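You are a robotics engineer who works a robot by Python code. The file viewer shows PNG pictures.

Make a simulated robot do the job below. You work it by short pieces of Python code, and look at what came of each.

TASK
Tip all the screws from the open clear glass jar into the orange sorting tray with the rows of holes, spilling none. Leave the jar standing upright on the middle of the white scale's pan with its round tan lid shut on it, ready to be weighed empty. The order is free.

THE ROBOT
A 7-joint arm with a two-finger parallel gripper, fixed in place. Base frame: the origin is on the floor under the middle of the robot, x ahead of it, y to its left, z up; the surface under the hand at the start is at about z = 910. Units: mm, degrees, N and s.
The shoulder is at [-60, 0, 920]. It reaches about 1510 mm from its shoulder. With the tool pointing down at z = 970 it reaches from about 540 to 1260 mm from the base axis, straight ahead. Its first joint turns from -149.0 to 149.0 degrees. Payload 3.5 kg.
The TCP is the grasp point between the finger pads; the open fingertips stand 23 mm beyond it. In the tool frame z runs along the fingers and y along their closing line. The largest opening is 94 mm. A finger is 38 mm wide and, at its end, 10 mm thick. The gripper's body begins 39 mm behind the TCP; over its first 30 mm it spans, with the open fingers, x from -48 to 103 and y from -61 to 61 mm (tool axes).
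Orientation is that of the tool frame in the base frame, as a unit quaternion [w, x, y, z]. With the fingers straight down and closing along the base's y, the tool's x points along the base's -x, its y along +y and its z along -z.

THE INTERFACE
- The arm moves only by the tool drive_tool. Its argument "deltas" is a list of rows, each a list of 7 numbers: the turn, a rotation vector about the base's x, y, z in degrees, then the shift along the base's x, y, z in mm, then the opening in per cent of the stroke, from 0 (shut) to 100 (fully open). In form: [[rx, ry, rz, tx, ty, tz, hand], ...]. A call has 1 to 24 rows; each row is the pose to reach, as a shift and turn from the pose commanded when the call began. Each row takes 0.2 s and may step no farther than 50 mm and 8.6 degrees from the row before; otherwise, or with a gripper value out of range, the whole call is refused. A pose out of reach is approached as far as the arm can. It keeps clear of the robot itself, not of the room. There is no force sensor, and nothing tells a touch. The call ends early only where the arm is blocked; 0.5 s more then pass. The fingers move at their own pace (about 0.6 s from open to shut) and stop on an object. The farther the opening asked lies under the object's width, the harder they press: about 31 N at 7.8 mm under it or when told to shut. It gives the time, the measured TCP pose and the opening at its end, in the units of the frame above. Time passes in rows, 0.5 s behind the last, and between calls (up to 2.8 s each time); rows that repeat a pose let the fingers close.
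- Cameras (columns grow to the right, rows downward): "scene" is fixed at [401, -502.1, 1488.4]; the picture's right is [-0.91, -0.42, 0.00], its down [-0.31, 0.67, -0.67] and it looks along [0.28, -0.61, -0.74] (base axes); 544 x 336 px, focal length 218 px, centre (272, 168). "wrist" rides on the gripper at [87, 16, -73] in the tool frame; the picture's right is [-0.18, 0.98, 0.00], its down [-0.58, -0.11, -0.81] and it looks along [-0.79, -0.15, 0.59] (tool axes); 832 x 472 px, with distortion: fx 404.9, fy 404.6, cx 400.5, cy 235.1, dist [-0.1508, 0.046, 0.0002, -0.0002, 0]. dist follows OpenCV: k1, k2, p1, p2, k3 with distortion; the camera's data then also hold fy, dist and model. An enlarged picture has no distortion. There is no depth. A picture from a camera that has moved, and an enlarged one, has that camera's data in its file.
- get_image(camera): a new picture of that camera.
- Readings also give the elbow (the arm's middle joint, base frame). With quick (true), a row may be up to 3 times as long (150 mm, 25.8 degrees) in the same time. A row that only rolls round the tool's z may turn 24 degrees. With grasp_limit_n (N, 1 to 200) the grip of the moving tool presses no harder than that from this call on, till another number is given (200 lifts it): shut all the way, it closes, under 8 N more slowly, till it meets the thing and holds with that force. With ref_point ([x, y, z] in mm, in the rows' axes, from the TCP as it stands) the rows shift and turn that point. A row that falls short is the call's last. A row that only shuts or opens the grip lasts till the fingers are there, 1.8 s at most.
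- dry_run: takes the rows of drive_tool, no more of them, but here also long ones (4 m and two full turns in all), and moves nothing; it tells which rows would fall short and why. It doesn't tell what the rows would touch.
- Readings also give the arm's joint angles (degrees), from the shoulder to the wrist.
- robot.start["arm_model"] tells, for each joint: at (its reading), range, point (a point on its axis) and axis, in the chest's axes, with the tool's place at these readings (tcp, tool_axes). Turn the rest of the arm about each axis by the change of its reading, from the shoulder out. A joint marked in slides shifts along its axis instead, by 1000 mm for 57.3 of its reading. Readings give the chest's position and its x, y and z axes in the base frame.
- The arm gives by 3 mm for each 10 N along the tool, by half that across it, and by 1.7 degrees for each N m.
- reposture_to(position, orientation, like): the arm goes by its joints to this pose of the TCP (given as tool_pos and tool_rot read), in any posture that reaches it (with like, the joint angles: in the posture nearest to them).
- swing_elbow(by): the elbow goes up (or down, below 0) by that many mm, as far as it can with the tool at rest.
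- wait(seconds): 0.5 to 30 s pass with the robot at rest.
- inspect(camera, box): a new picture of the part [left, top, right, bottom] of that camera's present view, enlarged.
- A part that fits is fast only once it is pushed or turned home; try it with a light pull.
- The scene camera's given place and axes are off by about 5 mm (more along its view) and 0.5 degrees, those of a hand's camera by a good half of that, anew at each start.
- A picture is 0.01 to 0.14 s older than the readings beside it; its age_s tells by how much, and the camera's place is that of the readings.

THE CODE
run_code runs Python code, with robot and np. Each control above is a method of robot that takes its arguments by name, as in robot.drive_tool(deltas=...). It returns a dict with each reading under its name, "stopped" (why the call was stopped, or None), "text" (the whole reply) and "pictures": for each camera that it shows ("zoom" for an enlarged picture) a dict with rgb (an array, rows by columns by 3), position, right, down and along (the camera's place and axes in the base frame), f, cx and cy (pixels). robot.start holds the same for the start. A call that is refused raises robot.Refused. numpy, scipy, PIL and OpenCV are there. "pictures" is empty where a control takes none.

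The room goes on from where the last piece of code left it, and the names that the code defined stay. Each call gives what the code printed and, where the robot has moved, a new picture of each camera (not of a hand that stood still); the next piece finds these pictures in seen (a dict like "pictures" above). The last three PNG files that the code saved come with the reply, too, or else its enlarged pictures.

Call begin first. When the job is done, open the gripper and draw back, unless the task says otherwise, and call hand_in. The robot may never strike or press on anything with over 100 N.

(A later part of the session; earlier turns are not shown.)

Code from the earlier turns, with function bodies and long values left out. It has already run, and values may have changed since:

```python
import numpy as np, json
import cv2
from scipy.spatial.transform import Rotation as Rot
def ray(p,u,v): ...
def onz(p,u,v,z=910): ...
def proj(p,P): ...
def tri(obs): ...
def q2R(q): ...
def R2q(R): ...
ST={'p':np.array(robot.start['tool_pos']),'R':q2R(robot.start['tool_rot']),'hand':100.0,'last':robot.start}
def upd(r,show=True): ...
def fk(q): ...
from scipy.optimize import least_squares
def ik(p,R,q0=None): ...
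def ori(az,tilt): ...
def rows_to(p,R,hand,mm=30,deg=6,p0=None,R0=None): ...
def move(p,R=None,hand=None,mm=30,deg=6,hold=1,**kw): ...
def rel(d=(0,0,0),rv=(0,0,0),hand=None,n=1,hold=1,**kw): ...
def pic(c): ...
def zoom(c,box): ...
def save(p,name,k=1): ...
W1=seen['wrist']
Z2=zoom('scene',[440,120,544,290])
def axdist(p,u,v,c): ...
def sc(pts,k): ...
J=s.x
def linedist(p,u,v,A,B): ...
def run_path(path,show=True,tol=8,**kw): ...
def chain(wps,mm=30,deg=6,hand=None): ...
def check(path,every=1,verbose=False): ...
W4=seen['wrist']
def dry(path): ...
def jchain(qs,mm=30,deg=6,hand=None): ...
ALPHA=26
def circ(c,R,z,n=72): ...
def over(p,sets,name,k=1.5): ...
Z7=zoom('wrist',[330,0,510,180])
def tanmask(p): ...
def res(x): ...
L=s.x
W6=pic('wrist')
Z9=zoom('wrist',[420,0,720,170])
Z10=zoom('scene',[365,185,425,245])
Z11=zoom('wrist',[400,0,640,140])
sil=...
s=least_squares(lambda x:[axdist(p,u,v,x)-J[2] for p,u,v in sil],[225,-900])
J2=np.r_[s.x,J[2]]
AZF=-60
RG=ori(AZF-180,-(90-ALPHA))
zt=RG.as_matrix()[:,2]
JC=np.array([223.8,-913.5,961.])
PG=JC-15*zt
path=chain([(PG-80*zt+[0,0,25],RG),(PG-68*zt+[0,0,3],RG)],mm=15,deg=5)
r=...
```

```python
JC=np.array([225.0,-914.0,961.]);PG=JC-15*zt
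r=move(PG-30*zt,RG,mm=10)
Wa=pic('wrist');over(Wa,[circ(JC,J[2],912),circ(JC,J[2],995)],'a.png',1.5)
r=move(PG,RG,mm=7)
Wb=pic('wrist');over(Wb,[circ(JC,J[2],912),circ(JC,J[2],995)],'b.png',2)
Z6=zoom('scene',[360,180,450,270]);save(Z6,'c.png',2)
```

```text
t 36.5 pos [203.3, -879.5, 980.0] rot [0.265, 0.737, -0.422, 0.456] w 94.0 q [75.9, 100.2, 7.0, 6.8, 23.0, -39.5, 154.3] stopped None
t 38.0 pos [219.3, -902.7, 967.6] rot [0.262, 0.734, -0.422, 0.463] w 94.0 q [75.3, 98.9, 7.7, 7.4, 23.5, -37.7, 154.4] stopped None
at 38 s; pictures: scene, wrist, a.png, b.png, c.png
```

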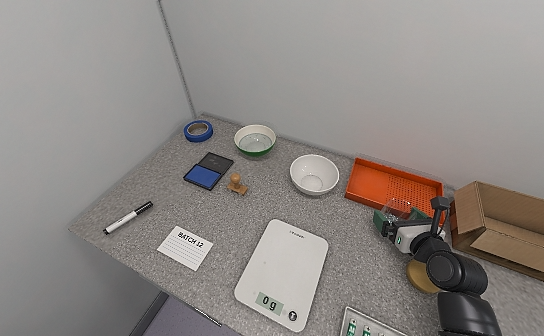

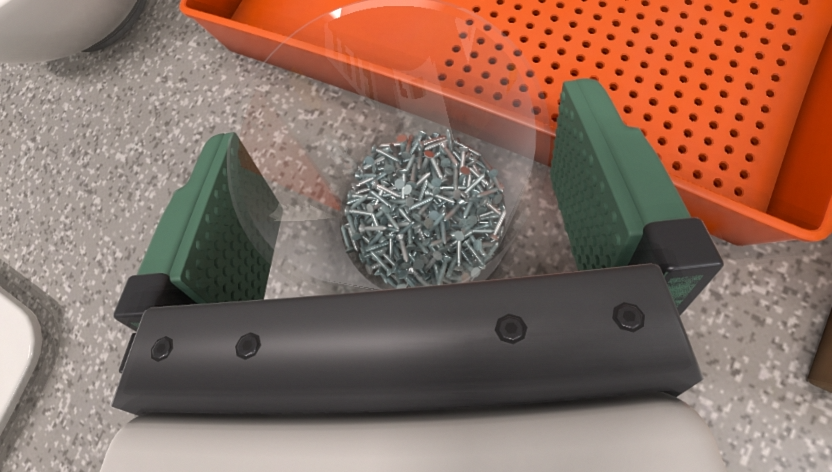

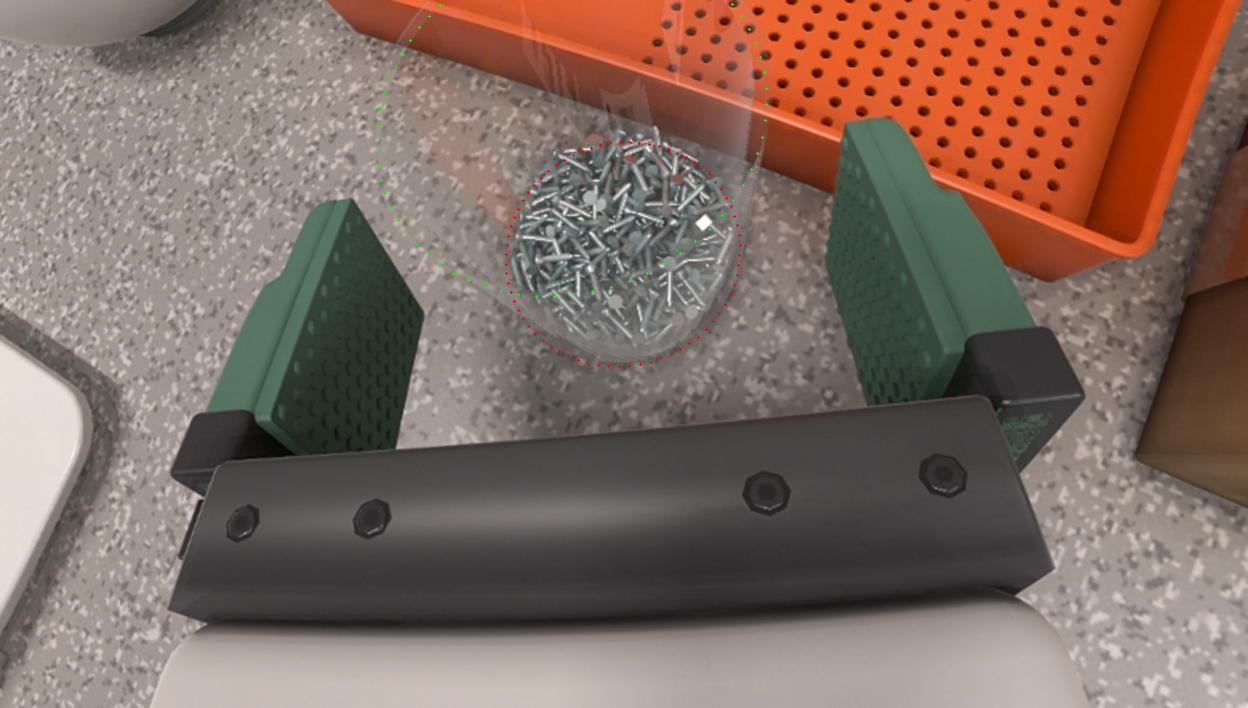

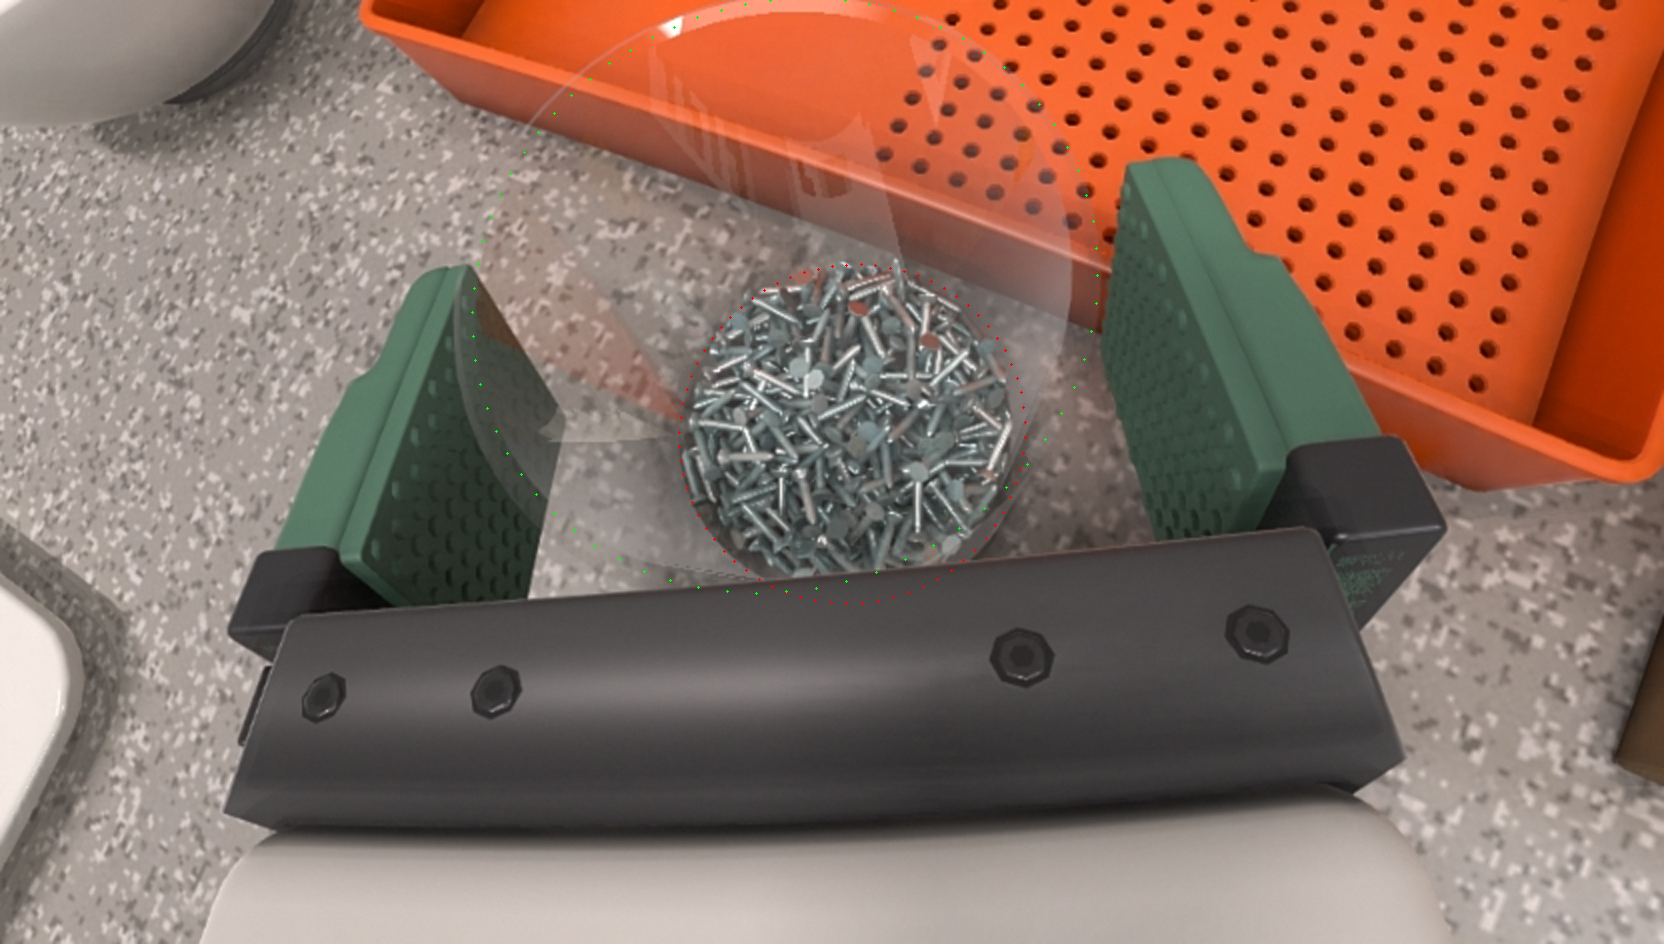

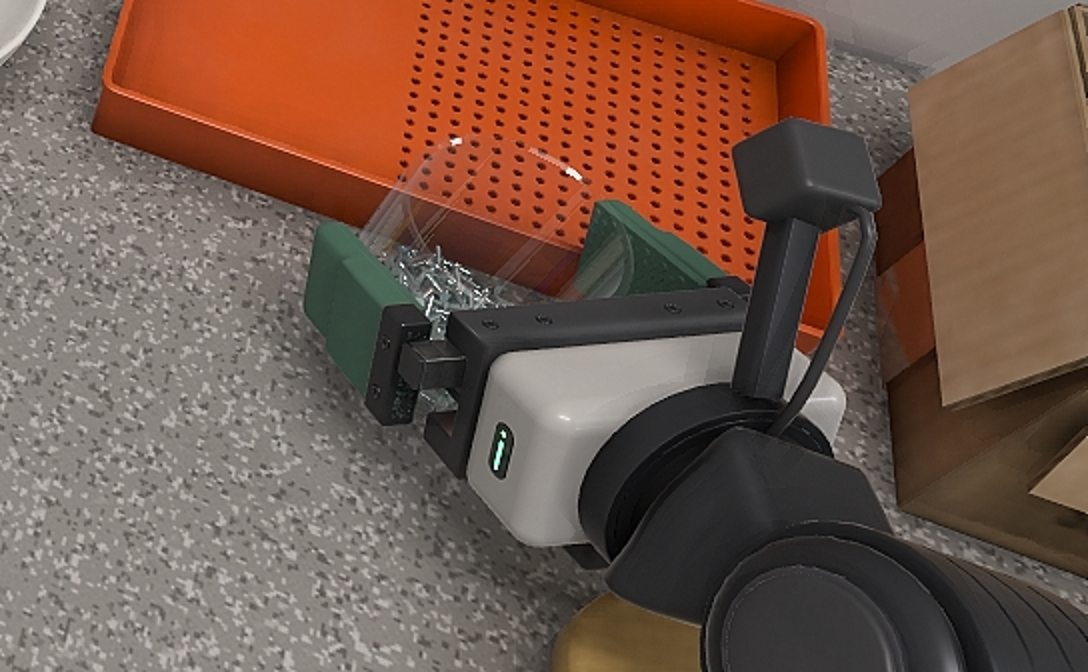

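```python
r=robot.drive_tool(deltas=[[0,0,0,0,0,0,h] for h in (88,83,79,75,70,60,60)]);upd(r);ST['hand']=60
G_p,G_R=ST['p'].copy(),ST['R']
Wg=pic('wrist')
r=rel([-2,5,20],n=4)
Wh=pic('wrist')
print(r['text'])
save(Wg,'a.png',1.5)
```

```text
t 40.4 pos [219.0, -902.3, 967.6] rot [0.265, 0.734, -0.425, 0.458] w 73.1 q [75.2, 98.9, 7.7, 7.4, 22.3, -37.8, 155.4] stopped None
t 41.7 pos [217.7, -897.3, 988.0] rot [0.265, 0.733, -0.425, 0.459] w 73.1 q [75.2, 100.5, 7.6, 7.4, 21.6, -39.2, 156.2] stopped None
t: 41.7
tool_pos: [217.7, -897.3, 988.0]
tool_rot: [0.265, 0.733, -0.425, 0.459]
width: 73.1
joint angles: [75.2, 100.5, 7.6, 7.4, 21.6, -39.2, 156.2]
elbow: [114.0, -666.7, 1047.0]
joints allow a turn about the tool's z of: [10.0, -320.0]
chest position: [-59.4, -1.1, 919.6]
chest axes: [[1.0, 0.0, 0.0006], [0.0, 1.0, 0.0013], [-0.0006, -0.0013, 1.0]]
at 42 s; pictures: scene, wrist, a.png
```

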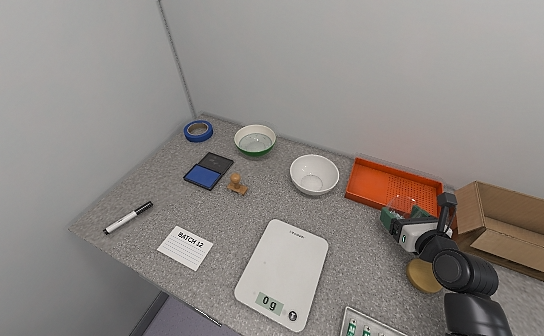

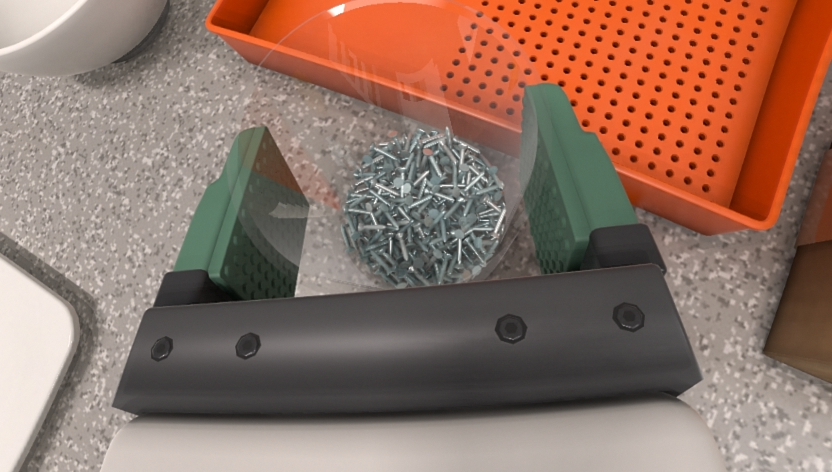

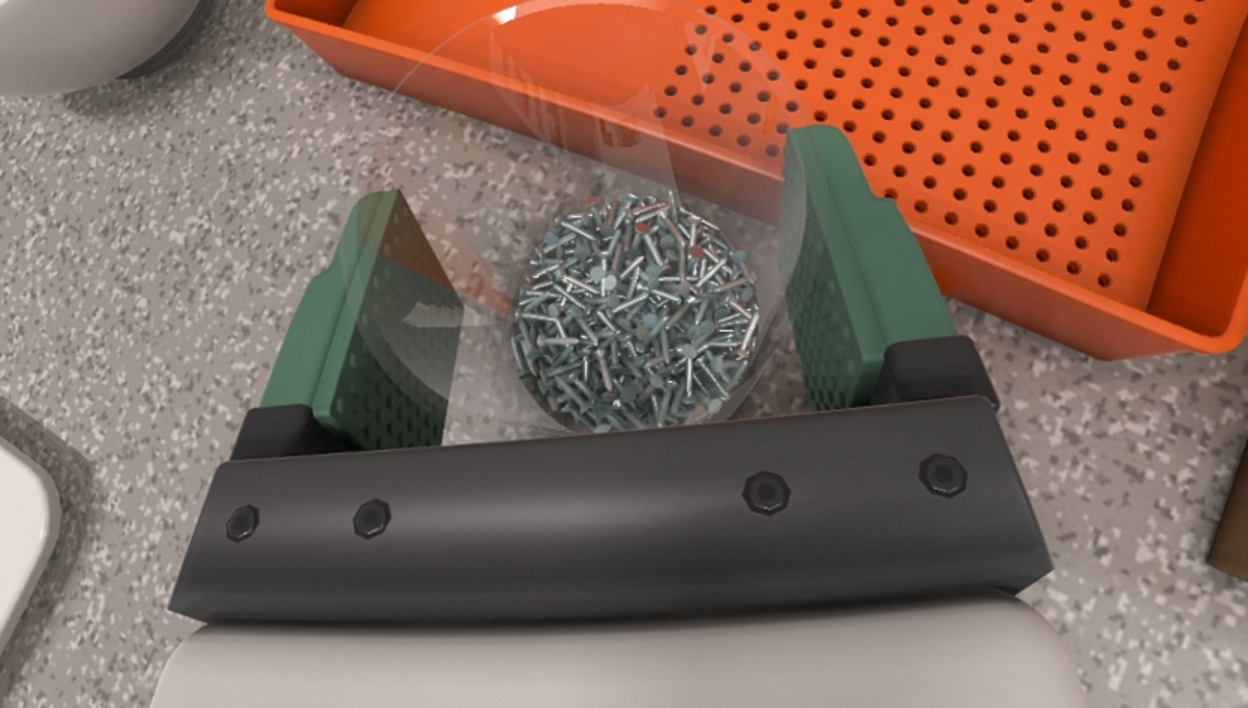

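```python
def ortho(p,x0,x1,y0,y1,z,res=0.5):
    X,Y=np.meshgrid(np.arange(x0,x1,res),np.arange(y1,y0,-res))
    uv=proj(p,np.stack([X.ravel(),Y.ravel(),np.full(X.size,z)],1)).astype(np.float32)
    return cv2.remap(np.ascontiguousarray(p['rgb']),uv[:,0].reshape(X.shape),uv[:,1].reshape(X.shape),cv2.INTER_LINEAR)
def hp(im):
    g=im[...,0].astype(np.float32);g=cv2.GaussianBlur(g,(0,0),1.5)-cv2.GaussianBlur(g,(0,0),8);return (g-g.mean())/g.std()
for z in np.arange(910,934,2):
    a=[hp(ortho(p,170,235,-1090,-1020,z)) for p in (W1,W4,Z2)];b=[hp(ortho(p,115,170,-1020,-975,z)) for p in (Wb,Wh,W6,Z10)]
    print(z,round(float((a[0]*a[1]).mean()),2),round(float((a[0]*a[2]).mean()),2),[round(float((b[0]*x).mean()),2) for x in b[1:]])
Ri=G_R.inv()
a_t=Ri.apply([0,0,1]);c_t=Ri.apply(np.array([225.4,-913.8,995])-G_p)
n_t=np.cross([0,1,0],a_t);n_t/=np.linalg.norm(n_t);n_t*=np.sign(n_t[2])
lip_t=c_t+37.4*n_t;heel_t=lip_t-85*a_t
print(a_t,c_t,n_t,lip_t,heel_t)
cam_t=np.array([[118,0,-76],[118,34,-76],[103,0,-58],[103,34,-58],[105,16,-100]])
PHI=10
def pourpose(th,lip):
    R=ori(PHI-180,-(90-ALPHA)+th);return np.array(lip,float)-R.apply(lip_t),R
def lipat(th):
    R=ori(PHI-180,-(90-ALPHA)+th)
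    x=np.interp(th,[80,125],[232,210])
    z=max(np.interp(th,[90,120],[950,958]),948+(R.apply(lip_t)[2]-R.apply(heel_t)[2]),948+(R.apply(lip_t)[2]-R.apply(cam_t)[:,2].min()))
    return np.array([x,-1036,z])
for th in (30,45,60,75,90,100,110,120,130,140):
    p,R=pourpose(th,lipat(th));print(th,'lip',lipat(th),'tcp',p,'heel',p+R.apply(heel_t),'cam',p+R.apply(cam_t[0]),'q',ik(p,R,[70,100,15,15,-20,-100,90]))
```

```text
910 0.03 0.65 [0.85, 0.05, -0.25]
912 -0.27 0.13 [0.85, -0.03, -0.27]
914 -0.38 -0.31 [0.84, -0.05, -0.27]
916 -0.35 -0.04 [0.82, 0.01, -0.25]
918 -0.21 0.6 [0.82, 0.11, -0.24]
920 -0.09 0.62 [0.8, 0.2, -0.16]
922 -0.02 -0.04 [0.77, 0.28, -0.07]
924 0.01 -0.41 [0.73, 0.27, 0.06]
926 -0.05 -0.31 [0.69, 0.17, 0.24]
928 -0.16 -0.04 [0.66, 0.04, 0.36]
930 -0.31 -0.07 [0.56, -0.04, 0.43]
932 -0.43 -0.34 [0.51, -0.06, 0.48]
[ 0.9  -0.   -0.44] [30.4   0.17 -0.23] [ 0.44 -0.    0.9 ] [46.84  0.17 33.36] [-29.5    0.19  70.74]
30 lip [  232.   -1036.    1021.67] tcp [  175.36 -1045.82  1023.14] heel [  190.25 -1043.39   948.  ] cam [  229.84 -1036.21  1152.13] q [  82.41  102.95   16.06   16.06   34.84 -102.05   95.35]
45 lip [  232.   -1036.    1008.19] tcp [  177.66 -1045.41  1024.49] heel [  172.9  -1046.45   948.  ] cam [  263.17 -1030.33  1134.76] q [  80.14  104.04   16.18   16.18   19.55 -103.31   94.52]
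60 lip [  232.   -1036.     990.61] tcp [  183.66 -1044.35  1020.62] heel [  159.57 -1048.8    948.  ] cam [  294.37 -1024.83  1104.67] q [  77.46  104.28   16.24   16.24    4.12 -104.07   93.54]
75 lip [  232.   -1036.     970.12] tcp [  192.96 -1042.71  1011.81] heel [  151.18 -1050.28   948.  ] cam [  321.31 -1020.08  1063.89] q [  74.58  103.66   16.27   16.27  -11.31 -104.44   92.67]
90 lip [  227.11 -1036.     950.  ] tcp [  200.03 -1040.6   1000.52] heel [  143.41 -1050.78   949.88] cam [  337.28 -1016.4   1017.1 ] q [  71.94  102.31   16.24   16.24  -26.64 -104.58   91.76]
100 lip [  222.22 -1036.     952.67] tcp [  204.19 -1039.01  1007.19] heel [  139.77 -1050.56   967.31] cam [  342.19 -1014.67   999.32] q [  70.36  101.83   16.3    16.3   -36.9  -105.2    90.72]
110 lip [  217.33 -1036.     955.33] tcp [  208.9  -1037.32  1012.2 ] heel [  138.64 -1049.9    984.29] cam [  343.46 -1013.59   980.11] q [  68.93  101.04   16.33   16.33  -47.13 -105.59   89.6 ]
120 lip [  212.44 -1036.     958.  ] tcp [  213.86 -1035.58  1015.49] heel [  139.89 -1048.82  1000.39] cam [  340.89 -1013.18   960.16] q [  67.68   99.99   16.34   16.34  -57.29 -105.74   88.44]
130 lip [  210.   -1036.     968.53] tcp [  221.23 -1033.85  1024.89] heel [  145.8  -1047.34  1023.07] cam [  336.87 -1013.46   948.  ] q [  66.55   99.1    16.39   16.39  -67.5  -105.91   86.97]
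140 lip [  210.   -1036.     990.59] tcp [  230.69 -1032.18  1044.11] heel [  156.1  -1045.53  1055.62] cam [  331.43 -1014.42   948.  ] q [  65.57   98.6    16.48   16.48  -77.8  -105.98   84.91]
at 42 s; pictures: none, as the robot has not moved
```

```python
p45,R45=pourpose(45,lipat(45)+[0,0,8])
path=chain([([217,-897,1035],RG),([215,-960,1045],ori(-25-180,-(90-ALPHA)+12)),([190,-1035,1040],ori(PHI-180,-(90-ALPHA)+32)),(p45,R45)],mm=14,deg=3.5)
print(len(path));check(path,2)
print('min heel z',min((p+R.apply(heel_t))[2] for p,R,h in path[4:]))
full=path+[pourpose(th,lipat(th))+(60,) for th in range(50,141,5)]
r=dry(full)
if 'every row is in reach' in r['text']:
    r=run_path(path+[path[-1]])
    Z6=zoom('scene',[335,125,475,255]);save(Z6,'a.png',2)
```

```text
31
qmin [  75.23  101.16    7.6     7.6    19.58 -103.69   94.66] 
qmax [ 81.39 104.44  16.23  16.23  42.55 -39.94 157.28] 
qend [  80.14  104.44   16.23   16.23   19.58 -103.69   94.66]
min heel z 956.0
DRY: every row is in reach
t 48.9 pos [177.3, -1045.9, 1033.5] rot [-0.02, 0.982, 0.086, 0.168] w 73.2 q [80.3, 104.5, 16.3, 16.1, 20.1, -104.2, 94.7] stopped None
at 49 s; pictures: scene, wrist, a.png
```

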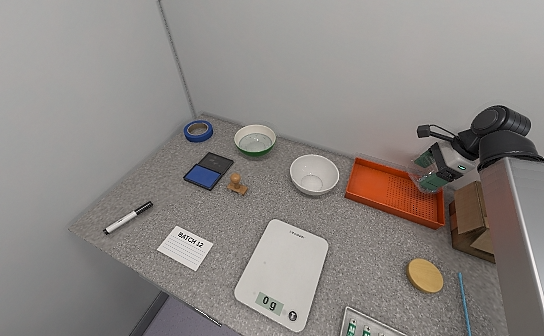

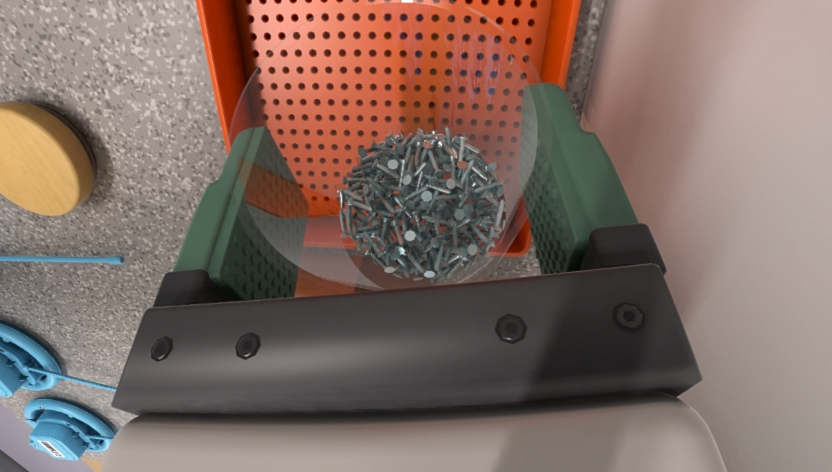

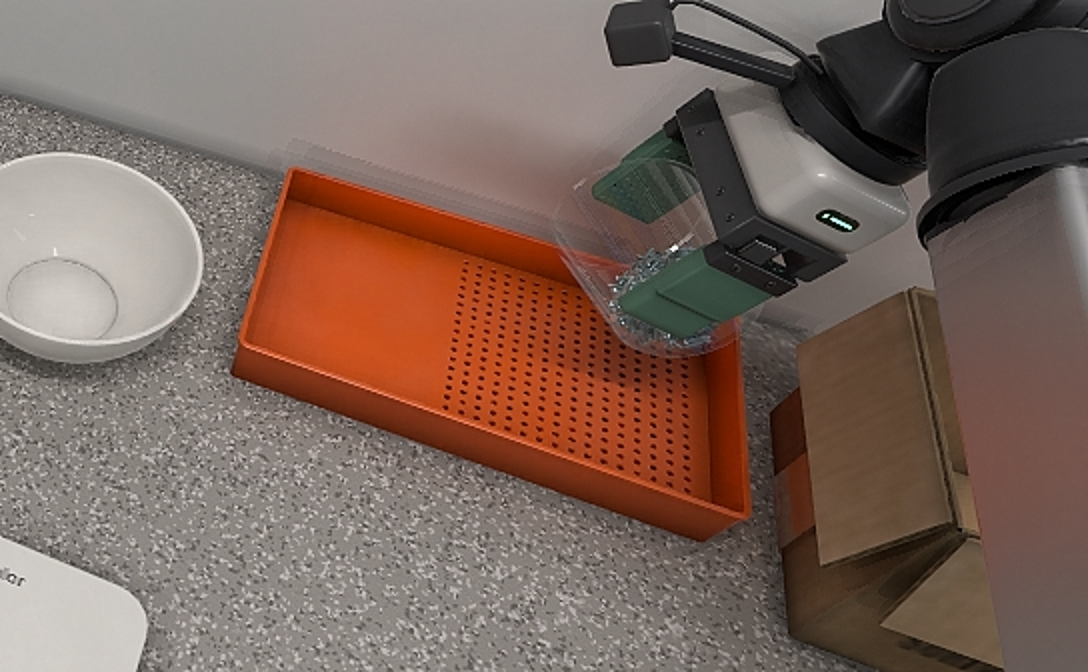

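```python
Wp=seen['wrist']
print(onz(Wp,198,3,945),onz(Wp,580,3,945),onz(Wp,528,250,945))
def pour(th0,th1,step=2,hold=2,dz=0):
    ths=np.linspace(th0,th1,int(np.ceil(abs(th1-th0)/step))+1)[1:]
    path=[pourpose(t,lipat(t)+[0,0,dz])+(60,) for t in ths]
    return run_path(path+[path[-1]]*hold)
r=move(*pourpose(48,lipat(48)),mm=5,hold=0)
r=pour(48,70,3,0)
r=pour(70,85,1.5)
print('lip',ST['p']+ST['R'].apply(lip_t))
Z6=zoom('scene',[335,135,455,240]);save(Z6,'a.png',2)
```

```text
[ 227.55 -950.67  945.  ] [  228.01 -1115.05   945.  ] [  100.69 -1113.78   945.  ]
t 50.3 pos [178.1, -1044.5, 1022.8] rot [-0.01, 0.986, 0.088, 0.14] w 73.1 q [79.7, 104.2, 16.2, 16.0, 16.5, -103.2, 94.1] stopped None
t 52.2 pos [189.1, -1043.0, 1015.3] rot [0.005, 0.995, 0.085, -0.055] w 73.2 q [75.5, 104.1, 16.3, 16.1, -6.6, -104.4, 93.2] stopped None
t 55.1 pos [198.3, -1043.3, 1005.0] rot [0.018, 0.98, 0.086, -0.181] w 73.2 q [72.8, 102.9, 16.3, 16.1, -21.5, -104.4, 92.0] stopped None
lip [  229.69 -1038.1    957.1 ]
at 55 s; pictures: scene, wrist, a.png
```

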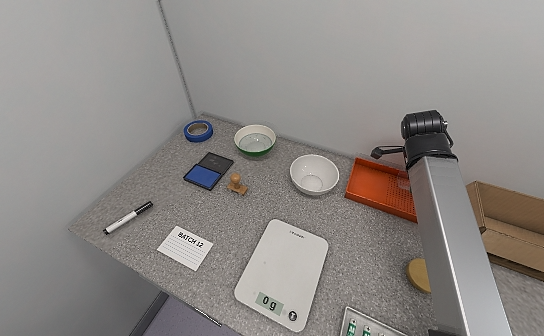

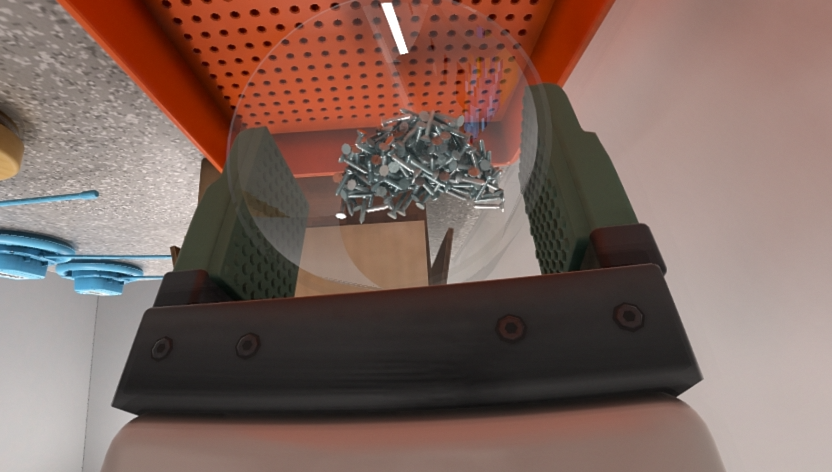

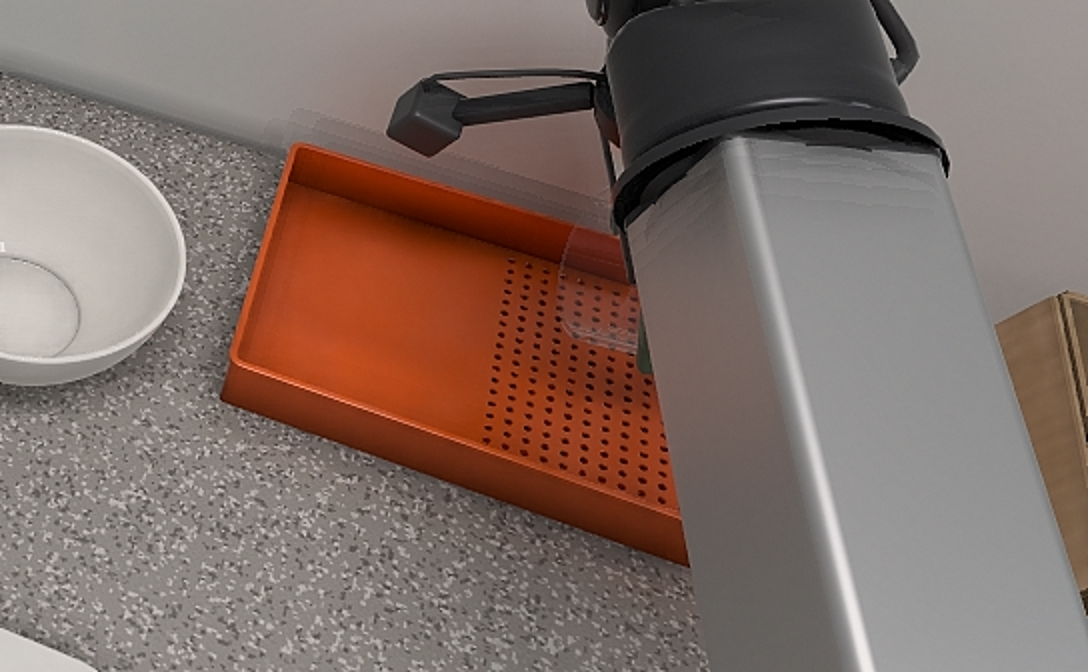

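```python
def lipat(th):
    R=ori(PHI-180,-(90-ALPHA)+th)
    x=np.interp(th,[85,135],[229,212])
    z=max(np.interp(th,[90,120],[950,956]),948+(R.apply(lip_t)[2]-R.apply(heel_t)[2]),948+(R.apply(lip_t)[2]-R.apply(cam_t)[:,2].min()))
    return np.array([x,-1034.5,z])
r=pour(85,98,1.3);save(pic('wrist'),'a.png')
r=pour(98,108,1.0)
print('lip',ST['p']+ST['R'].apply(lip_t))
Z6=zoom('scene',[335,135,455,240]);save(Z6,'b.png',2)
```

```text
t 57.7 pos [204.0, -1036.1, 1004.4] rot [0.023, 0.953, 0.084, -0.291] w 73.2 q [70.6, 102.0, 16.3, 16.1, -34.8, -105.3, 90.9] stopped None
t 60.3 pos [211.2, -1036.3, 1010.3] rot [0.035, 0.923, 0.08, -0.374] w 73.2 q [69.0, 101.3, 16.3, 16.1, -45.3, -105.4, 90.1] stopped None
lip [  221.5  -1034.93   953.74]
at 61 s; pictures: scene, wrist, a.png, b.png
```

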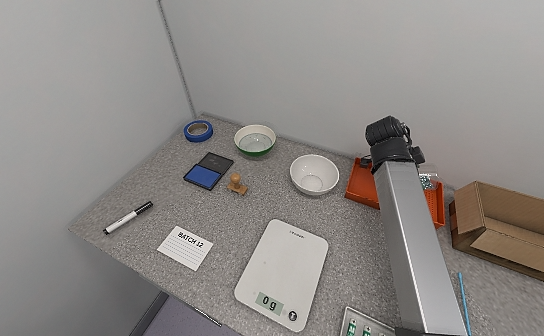

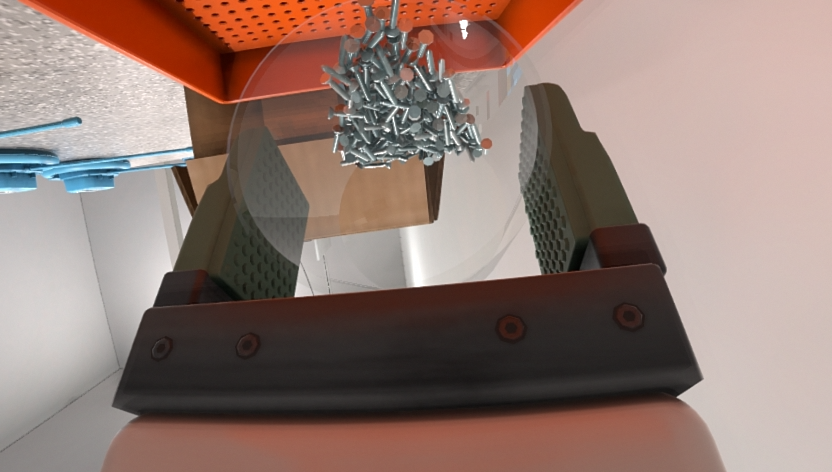

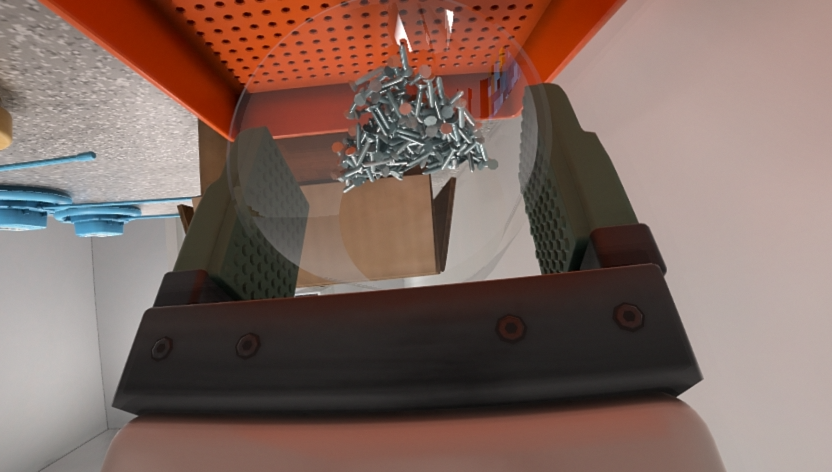

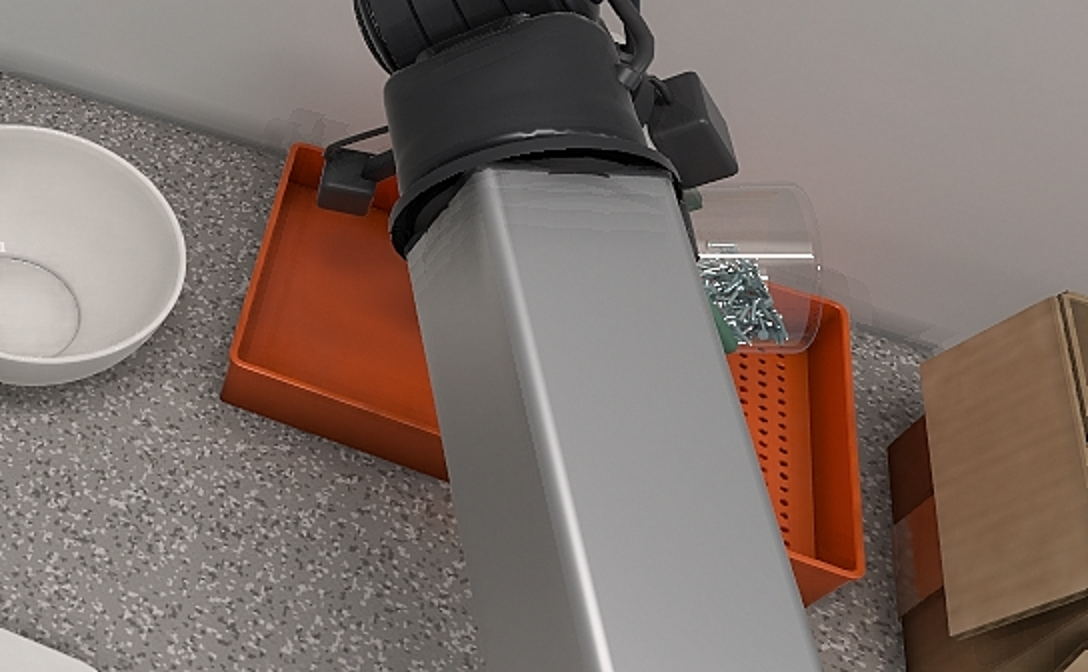

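```python
r=pour(108,114,0.5,4);save(pic('wrist'),'a.png')
r=pour(114,120,0.5,6)
print('lip',ST['p']+ST['R'].apply(lip_t))
Z6=zoom('scene',[335,135,455,240]);save(Z6,'b.png',2)
```

```text
t 64.0 pos [215.0, -1036.1, 1012.2] rot [0.036, 0.904, 0.081, -0.419] w 73.1 q [68.2, 100.7, 16.4, 16.2, -51.0, -105.8, 89.2] stopped None
t 67.7 pos [218.5, -1033.1, 1013.5] rot [0.039, 0.879, 0.075, -0.469] w 73.1 q [67.4, 99.9, 16.4, 16.2, -57.5, -106.2, 88.7] stopped None
lip [  216.91 -1033.44   956.02]
at 68 s; pictures: scene, wrist, a.png, b.png
```

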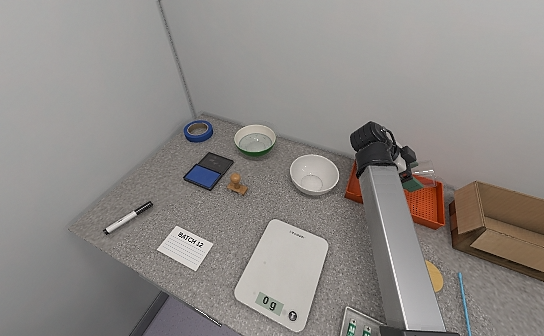

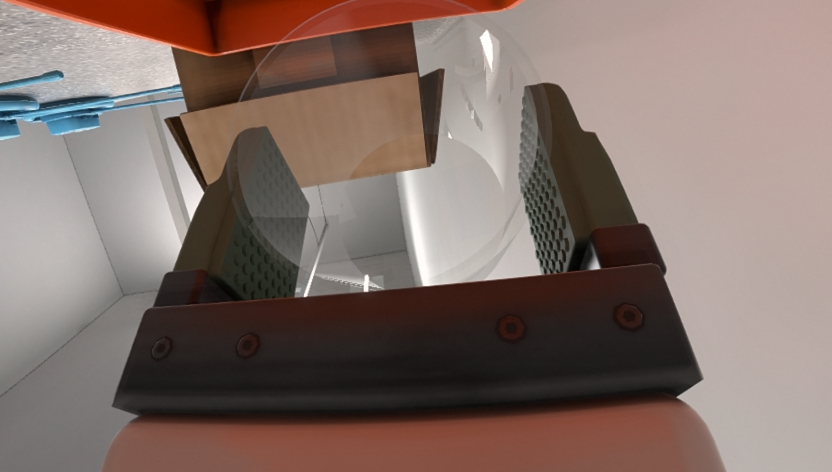

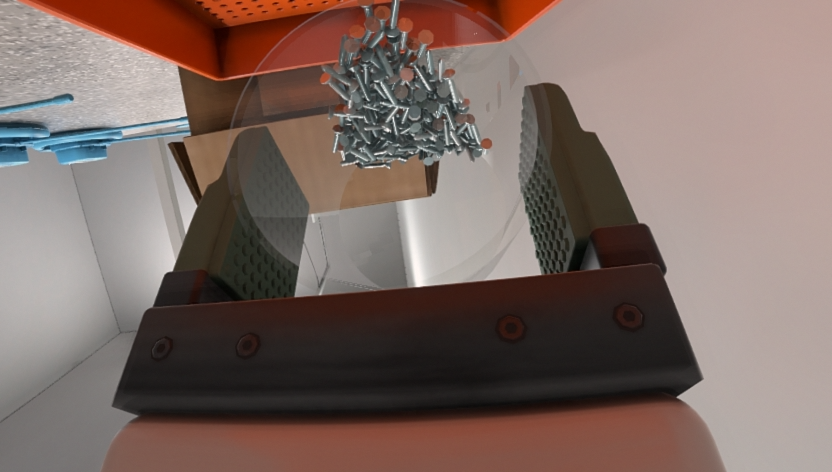

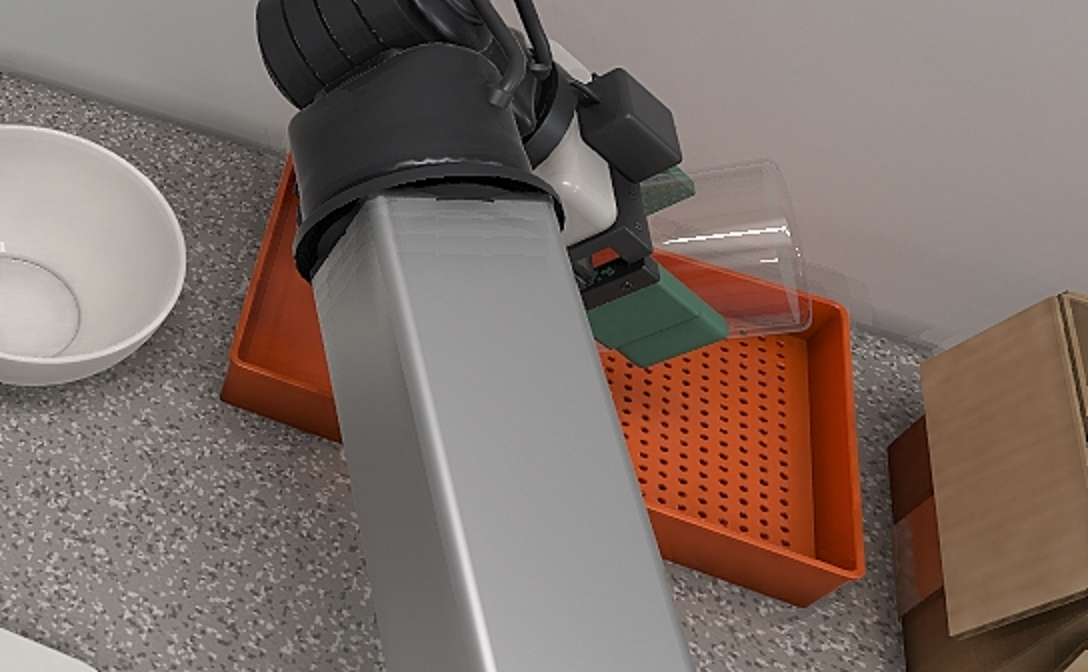

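```python
r=pour(120,135,1.5,6,dz=4)
save(zoom('wrist',[200,0,580,300]),'a.png',1.5)
path=[pourpose(t,lipat(t)+[0,0,4+min(30,(135-t)*0.8)])+(60,) for t in np.arange(131,39,-4)]
r=run_path(path+[path[-1]])
Z6=zoom('scene',[335,135,455,240]);save(Z6,'b.png',2)
```

```text
t 71.0 pos [228.2, -1030.9, 1038.1] rot [0.053, 0.811, 0.073, -0.578] w 73.1 q [65.8, 99.1, 16.5, 16.3, -72.8, -106.0, 85.7] stopped None
t 77.0 pos [174.3, -1044.4, 1057.4] rot [-0.017, 0.98, 0.085, 0.181] w 73.1 q [80.6, 105.7, 16.4, 16.2, 21.6, -104.9, 95.2] stopped None
at 77 s; pictures: scene, wrist, a.png, b.png
```

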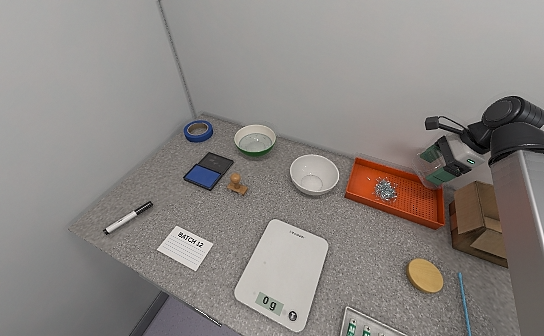

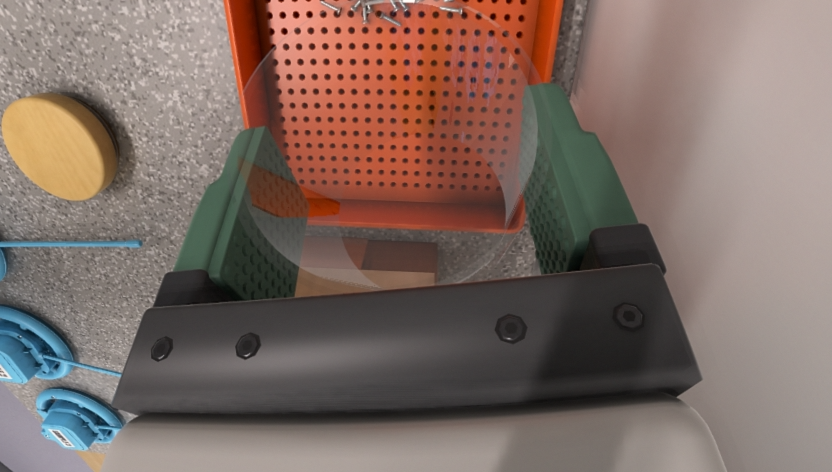

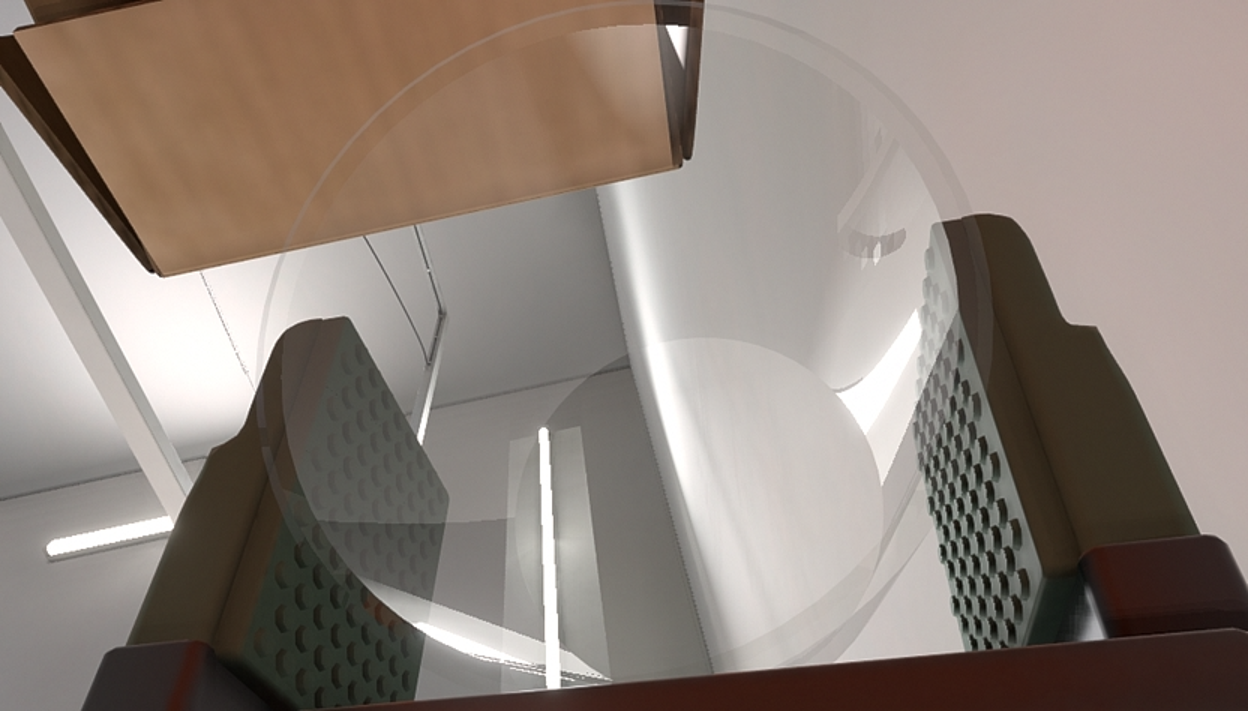

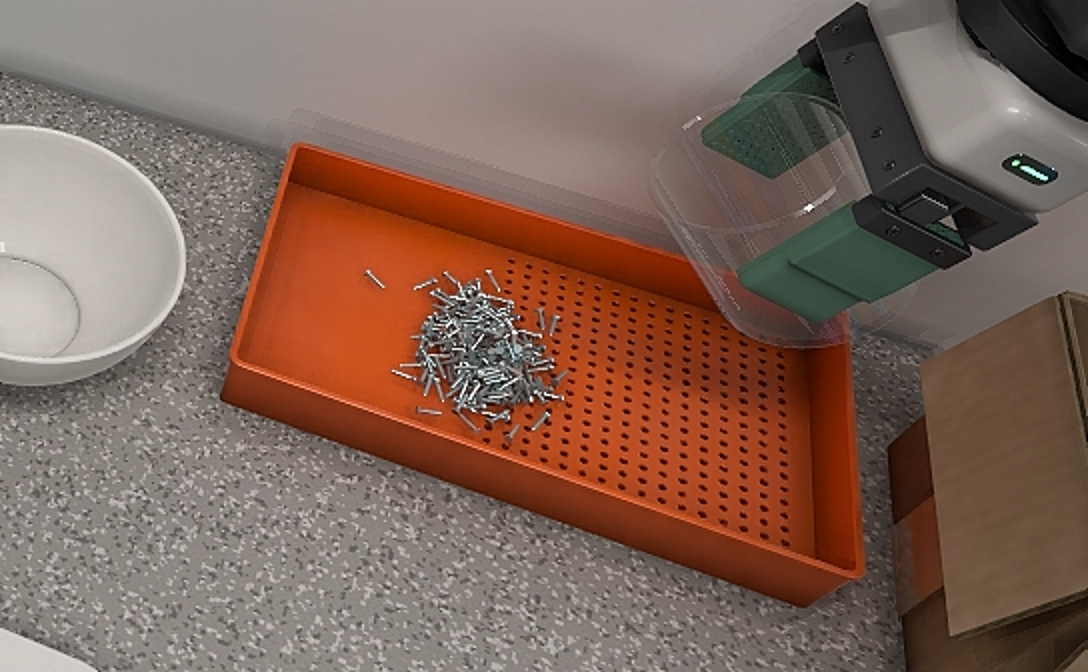

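```python
Z13=zoom('wrist',[200,0,580,300]);Z13pose=(ST['p'].copy(),ST['R'])
def tcirc(c,a,R,n=90):
    e1=np.cross(a,[0,1,0]);e1/=np.linalg.norm(e1);e2=np.cross(a,e1);t=np.linspace(0,2*np.pi,n,endpoint=False)
    return c+R*(np.outer(np.cos(t),e1)+np.outer(np.sin(t),e2))
over(Z13,[ST['p']+ST['R'].apply(tcirc(c_t,a_t,37.4)),ST['p']+ST['R'].apply(tcirc(c_t-80*a_t,a_t,34.5))],'a.png',2)
RP=Rot.from_euler('z',15,degrees=True)*G_R
JP=np.array([275,-825,995.])
PP=JP-RP.apply(c_t);print(PP,RP.apply(a_t))
path=chain([([205,-990,1060],ori(-10-180,-(90-ALPHA)+25)),([250,-880,1045],ori(-35-180,-(90-ALPHA)+5)),(PP+[0,0,45],RP),(PP+[0,0,12],RP)],mm=20,deg=4.5)
check(path,2);print('min heel z',min((p+R.apply(heel_t))[2] for p,R,h in path[:-4]))
r=dry(path)
if 'every row is in reach' in r['text']:
    r=run_path(path+[path[-1]])
    Z6=zoom('scene',[325,190,445,310]);save(Z6,'b.png',2)
```

```text
[ 265.84 -815.55  967.6 ] [0. 0. 1.]
qmin [  72.86  100.42    6.07    6.07   24.55 -102.91   98.74] 
qmax [ 80.79 105.66  15.98  15.98  40.83 -45.39 140.99] 
qend [ 72.86 100.42   6.07   6.07  35.97 -45.39 139.99]
min heel z 969.084902223702
DRY: every row is in reach
t 81.5 pos [266.6, -817.3, 981.8] rot [0.201, 0.783, -0.325, 0.49] w 73.1 q [72.9, 100.6, 6.1, 6.0, 36.1, -45.6, 140.0] stopped None
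at 82 s; pictures: scene, wrist, a.png, b.png
```

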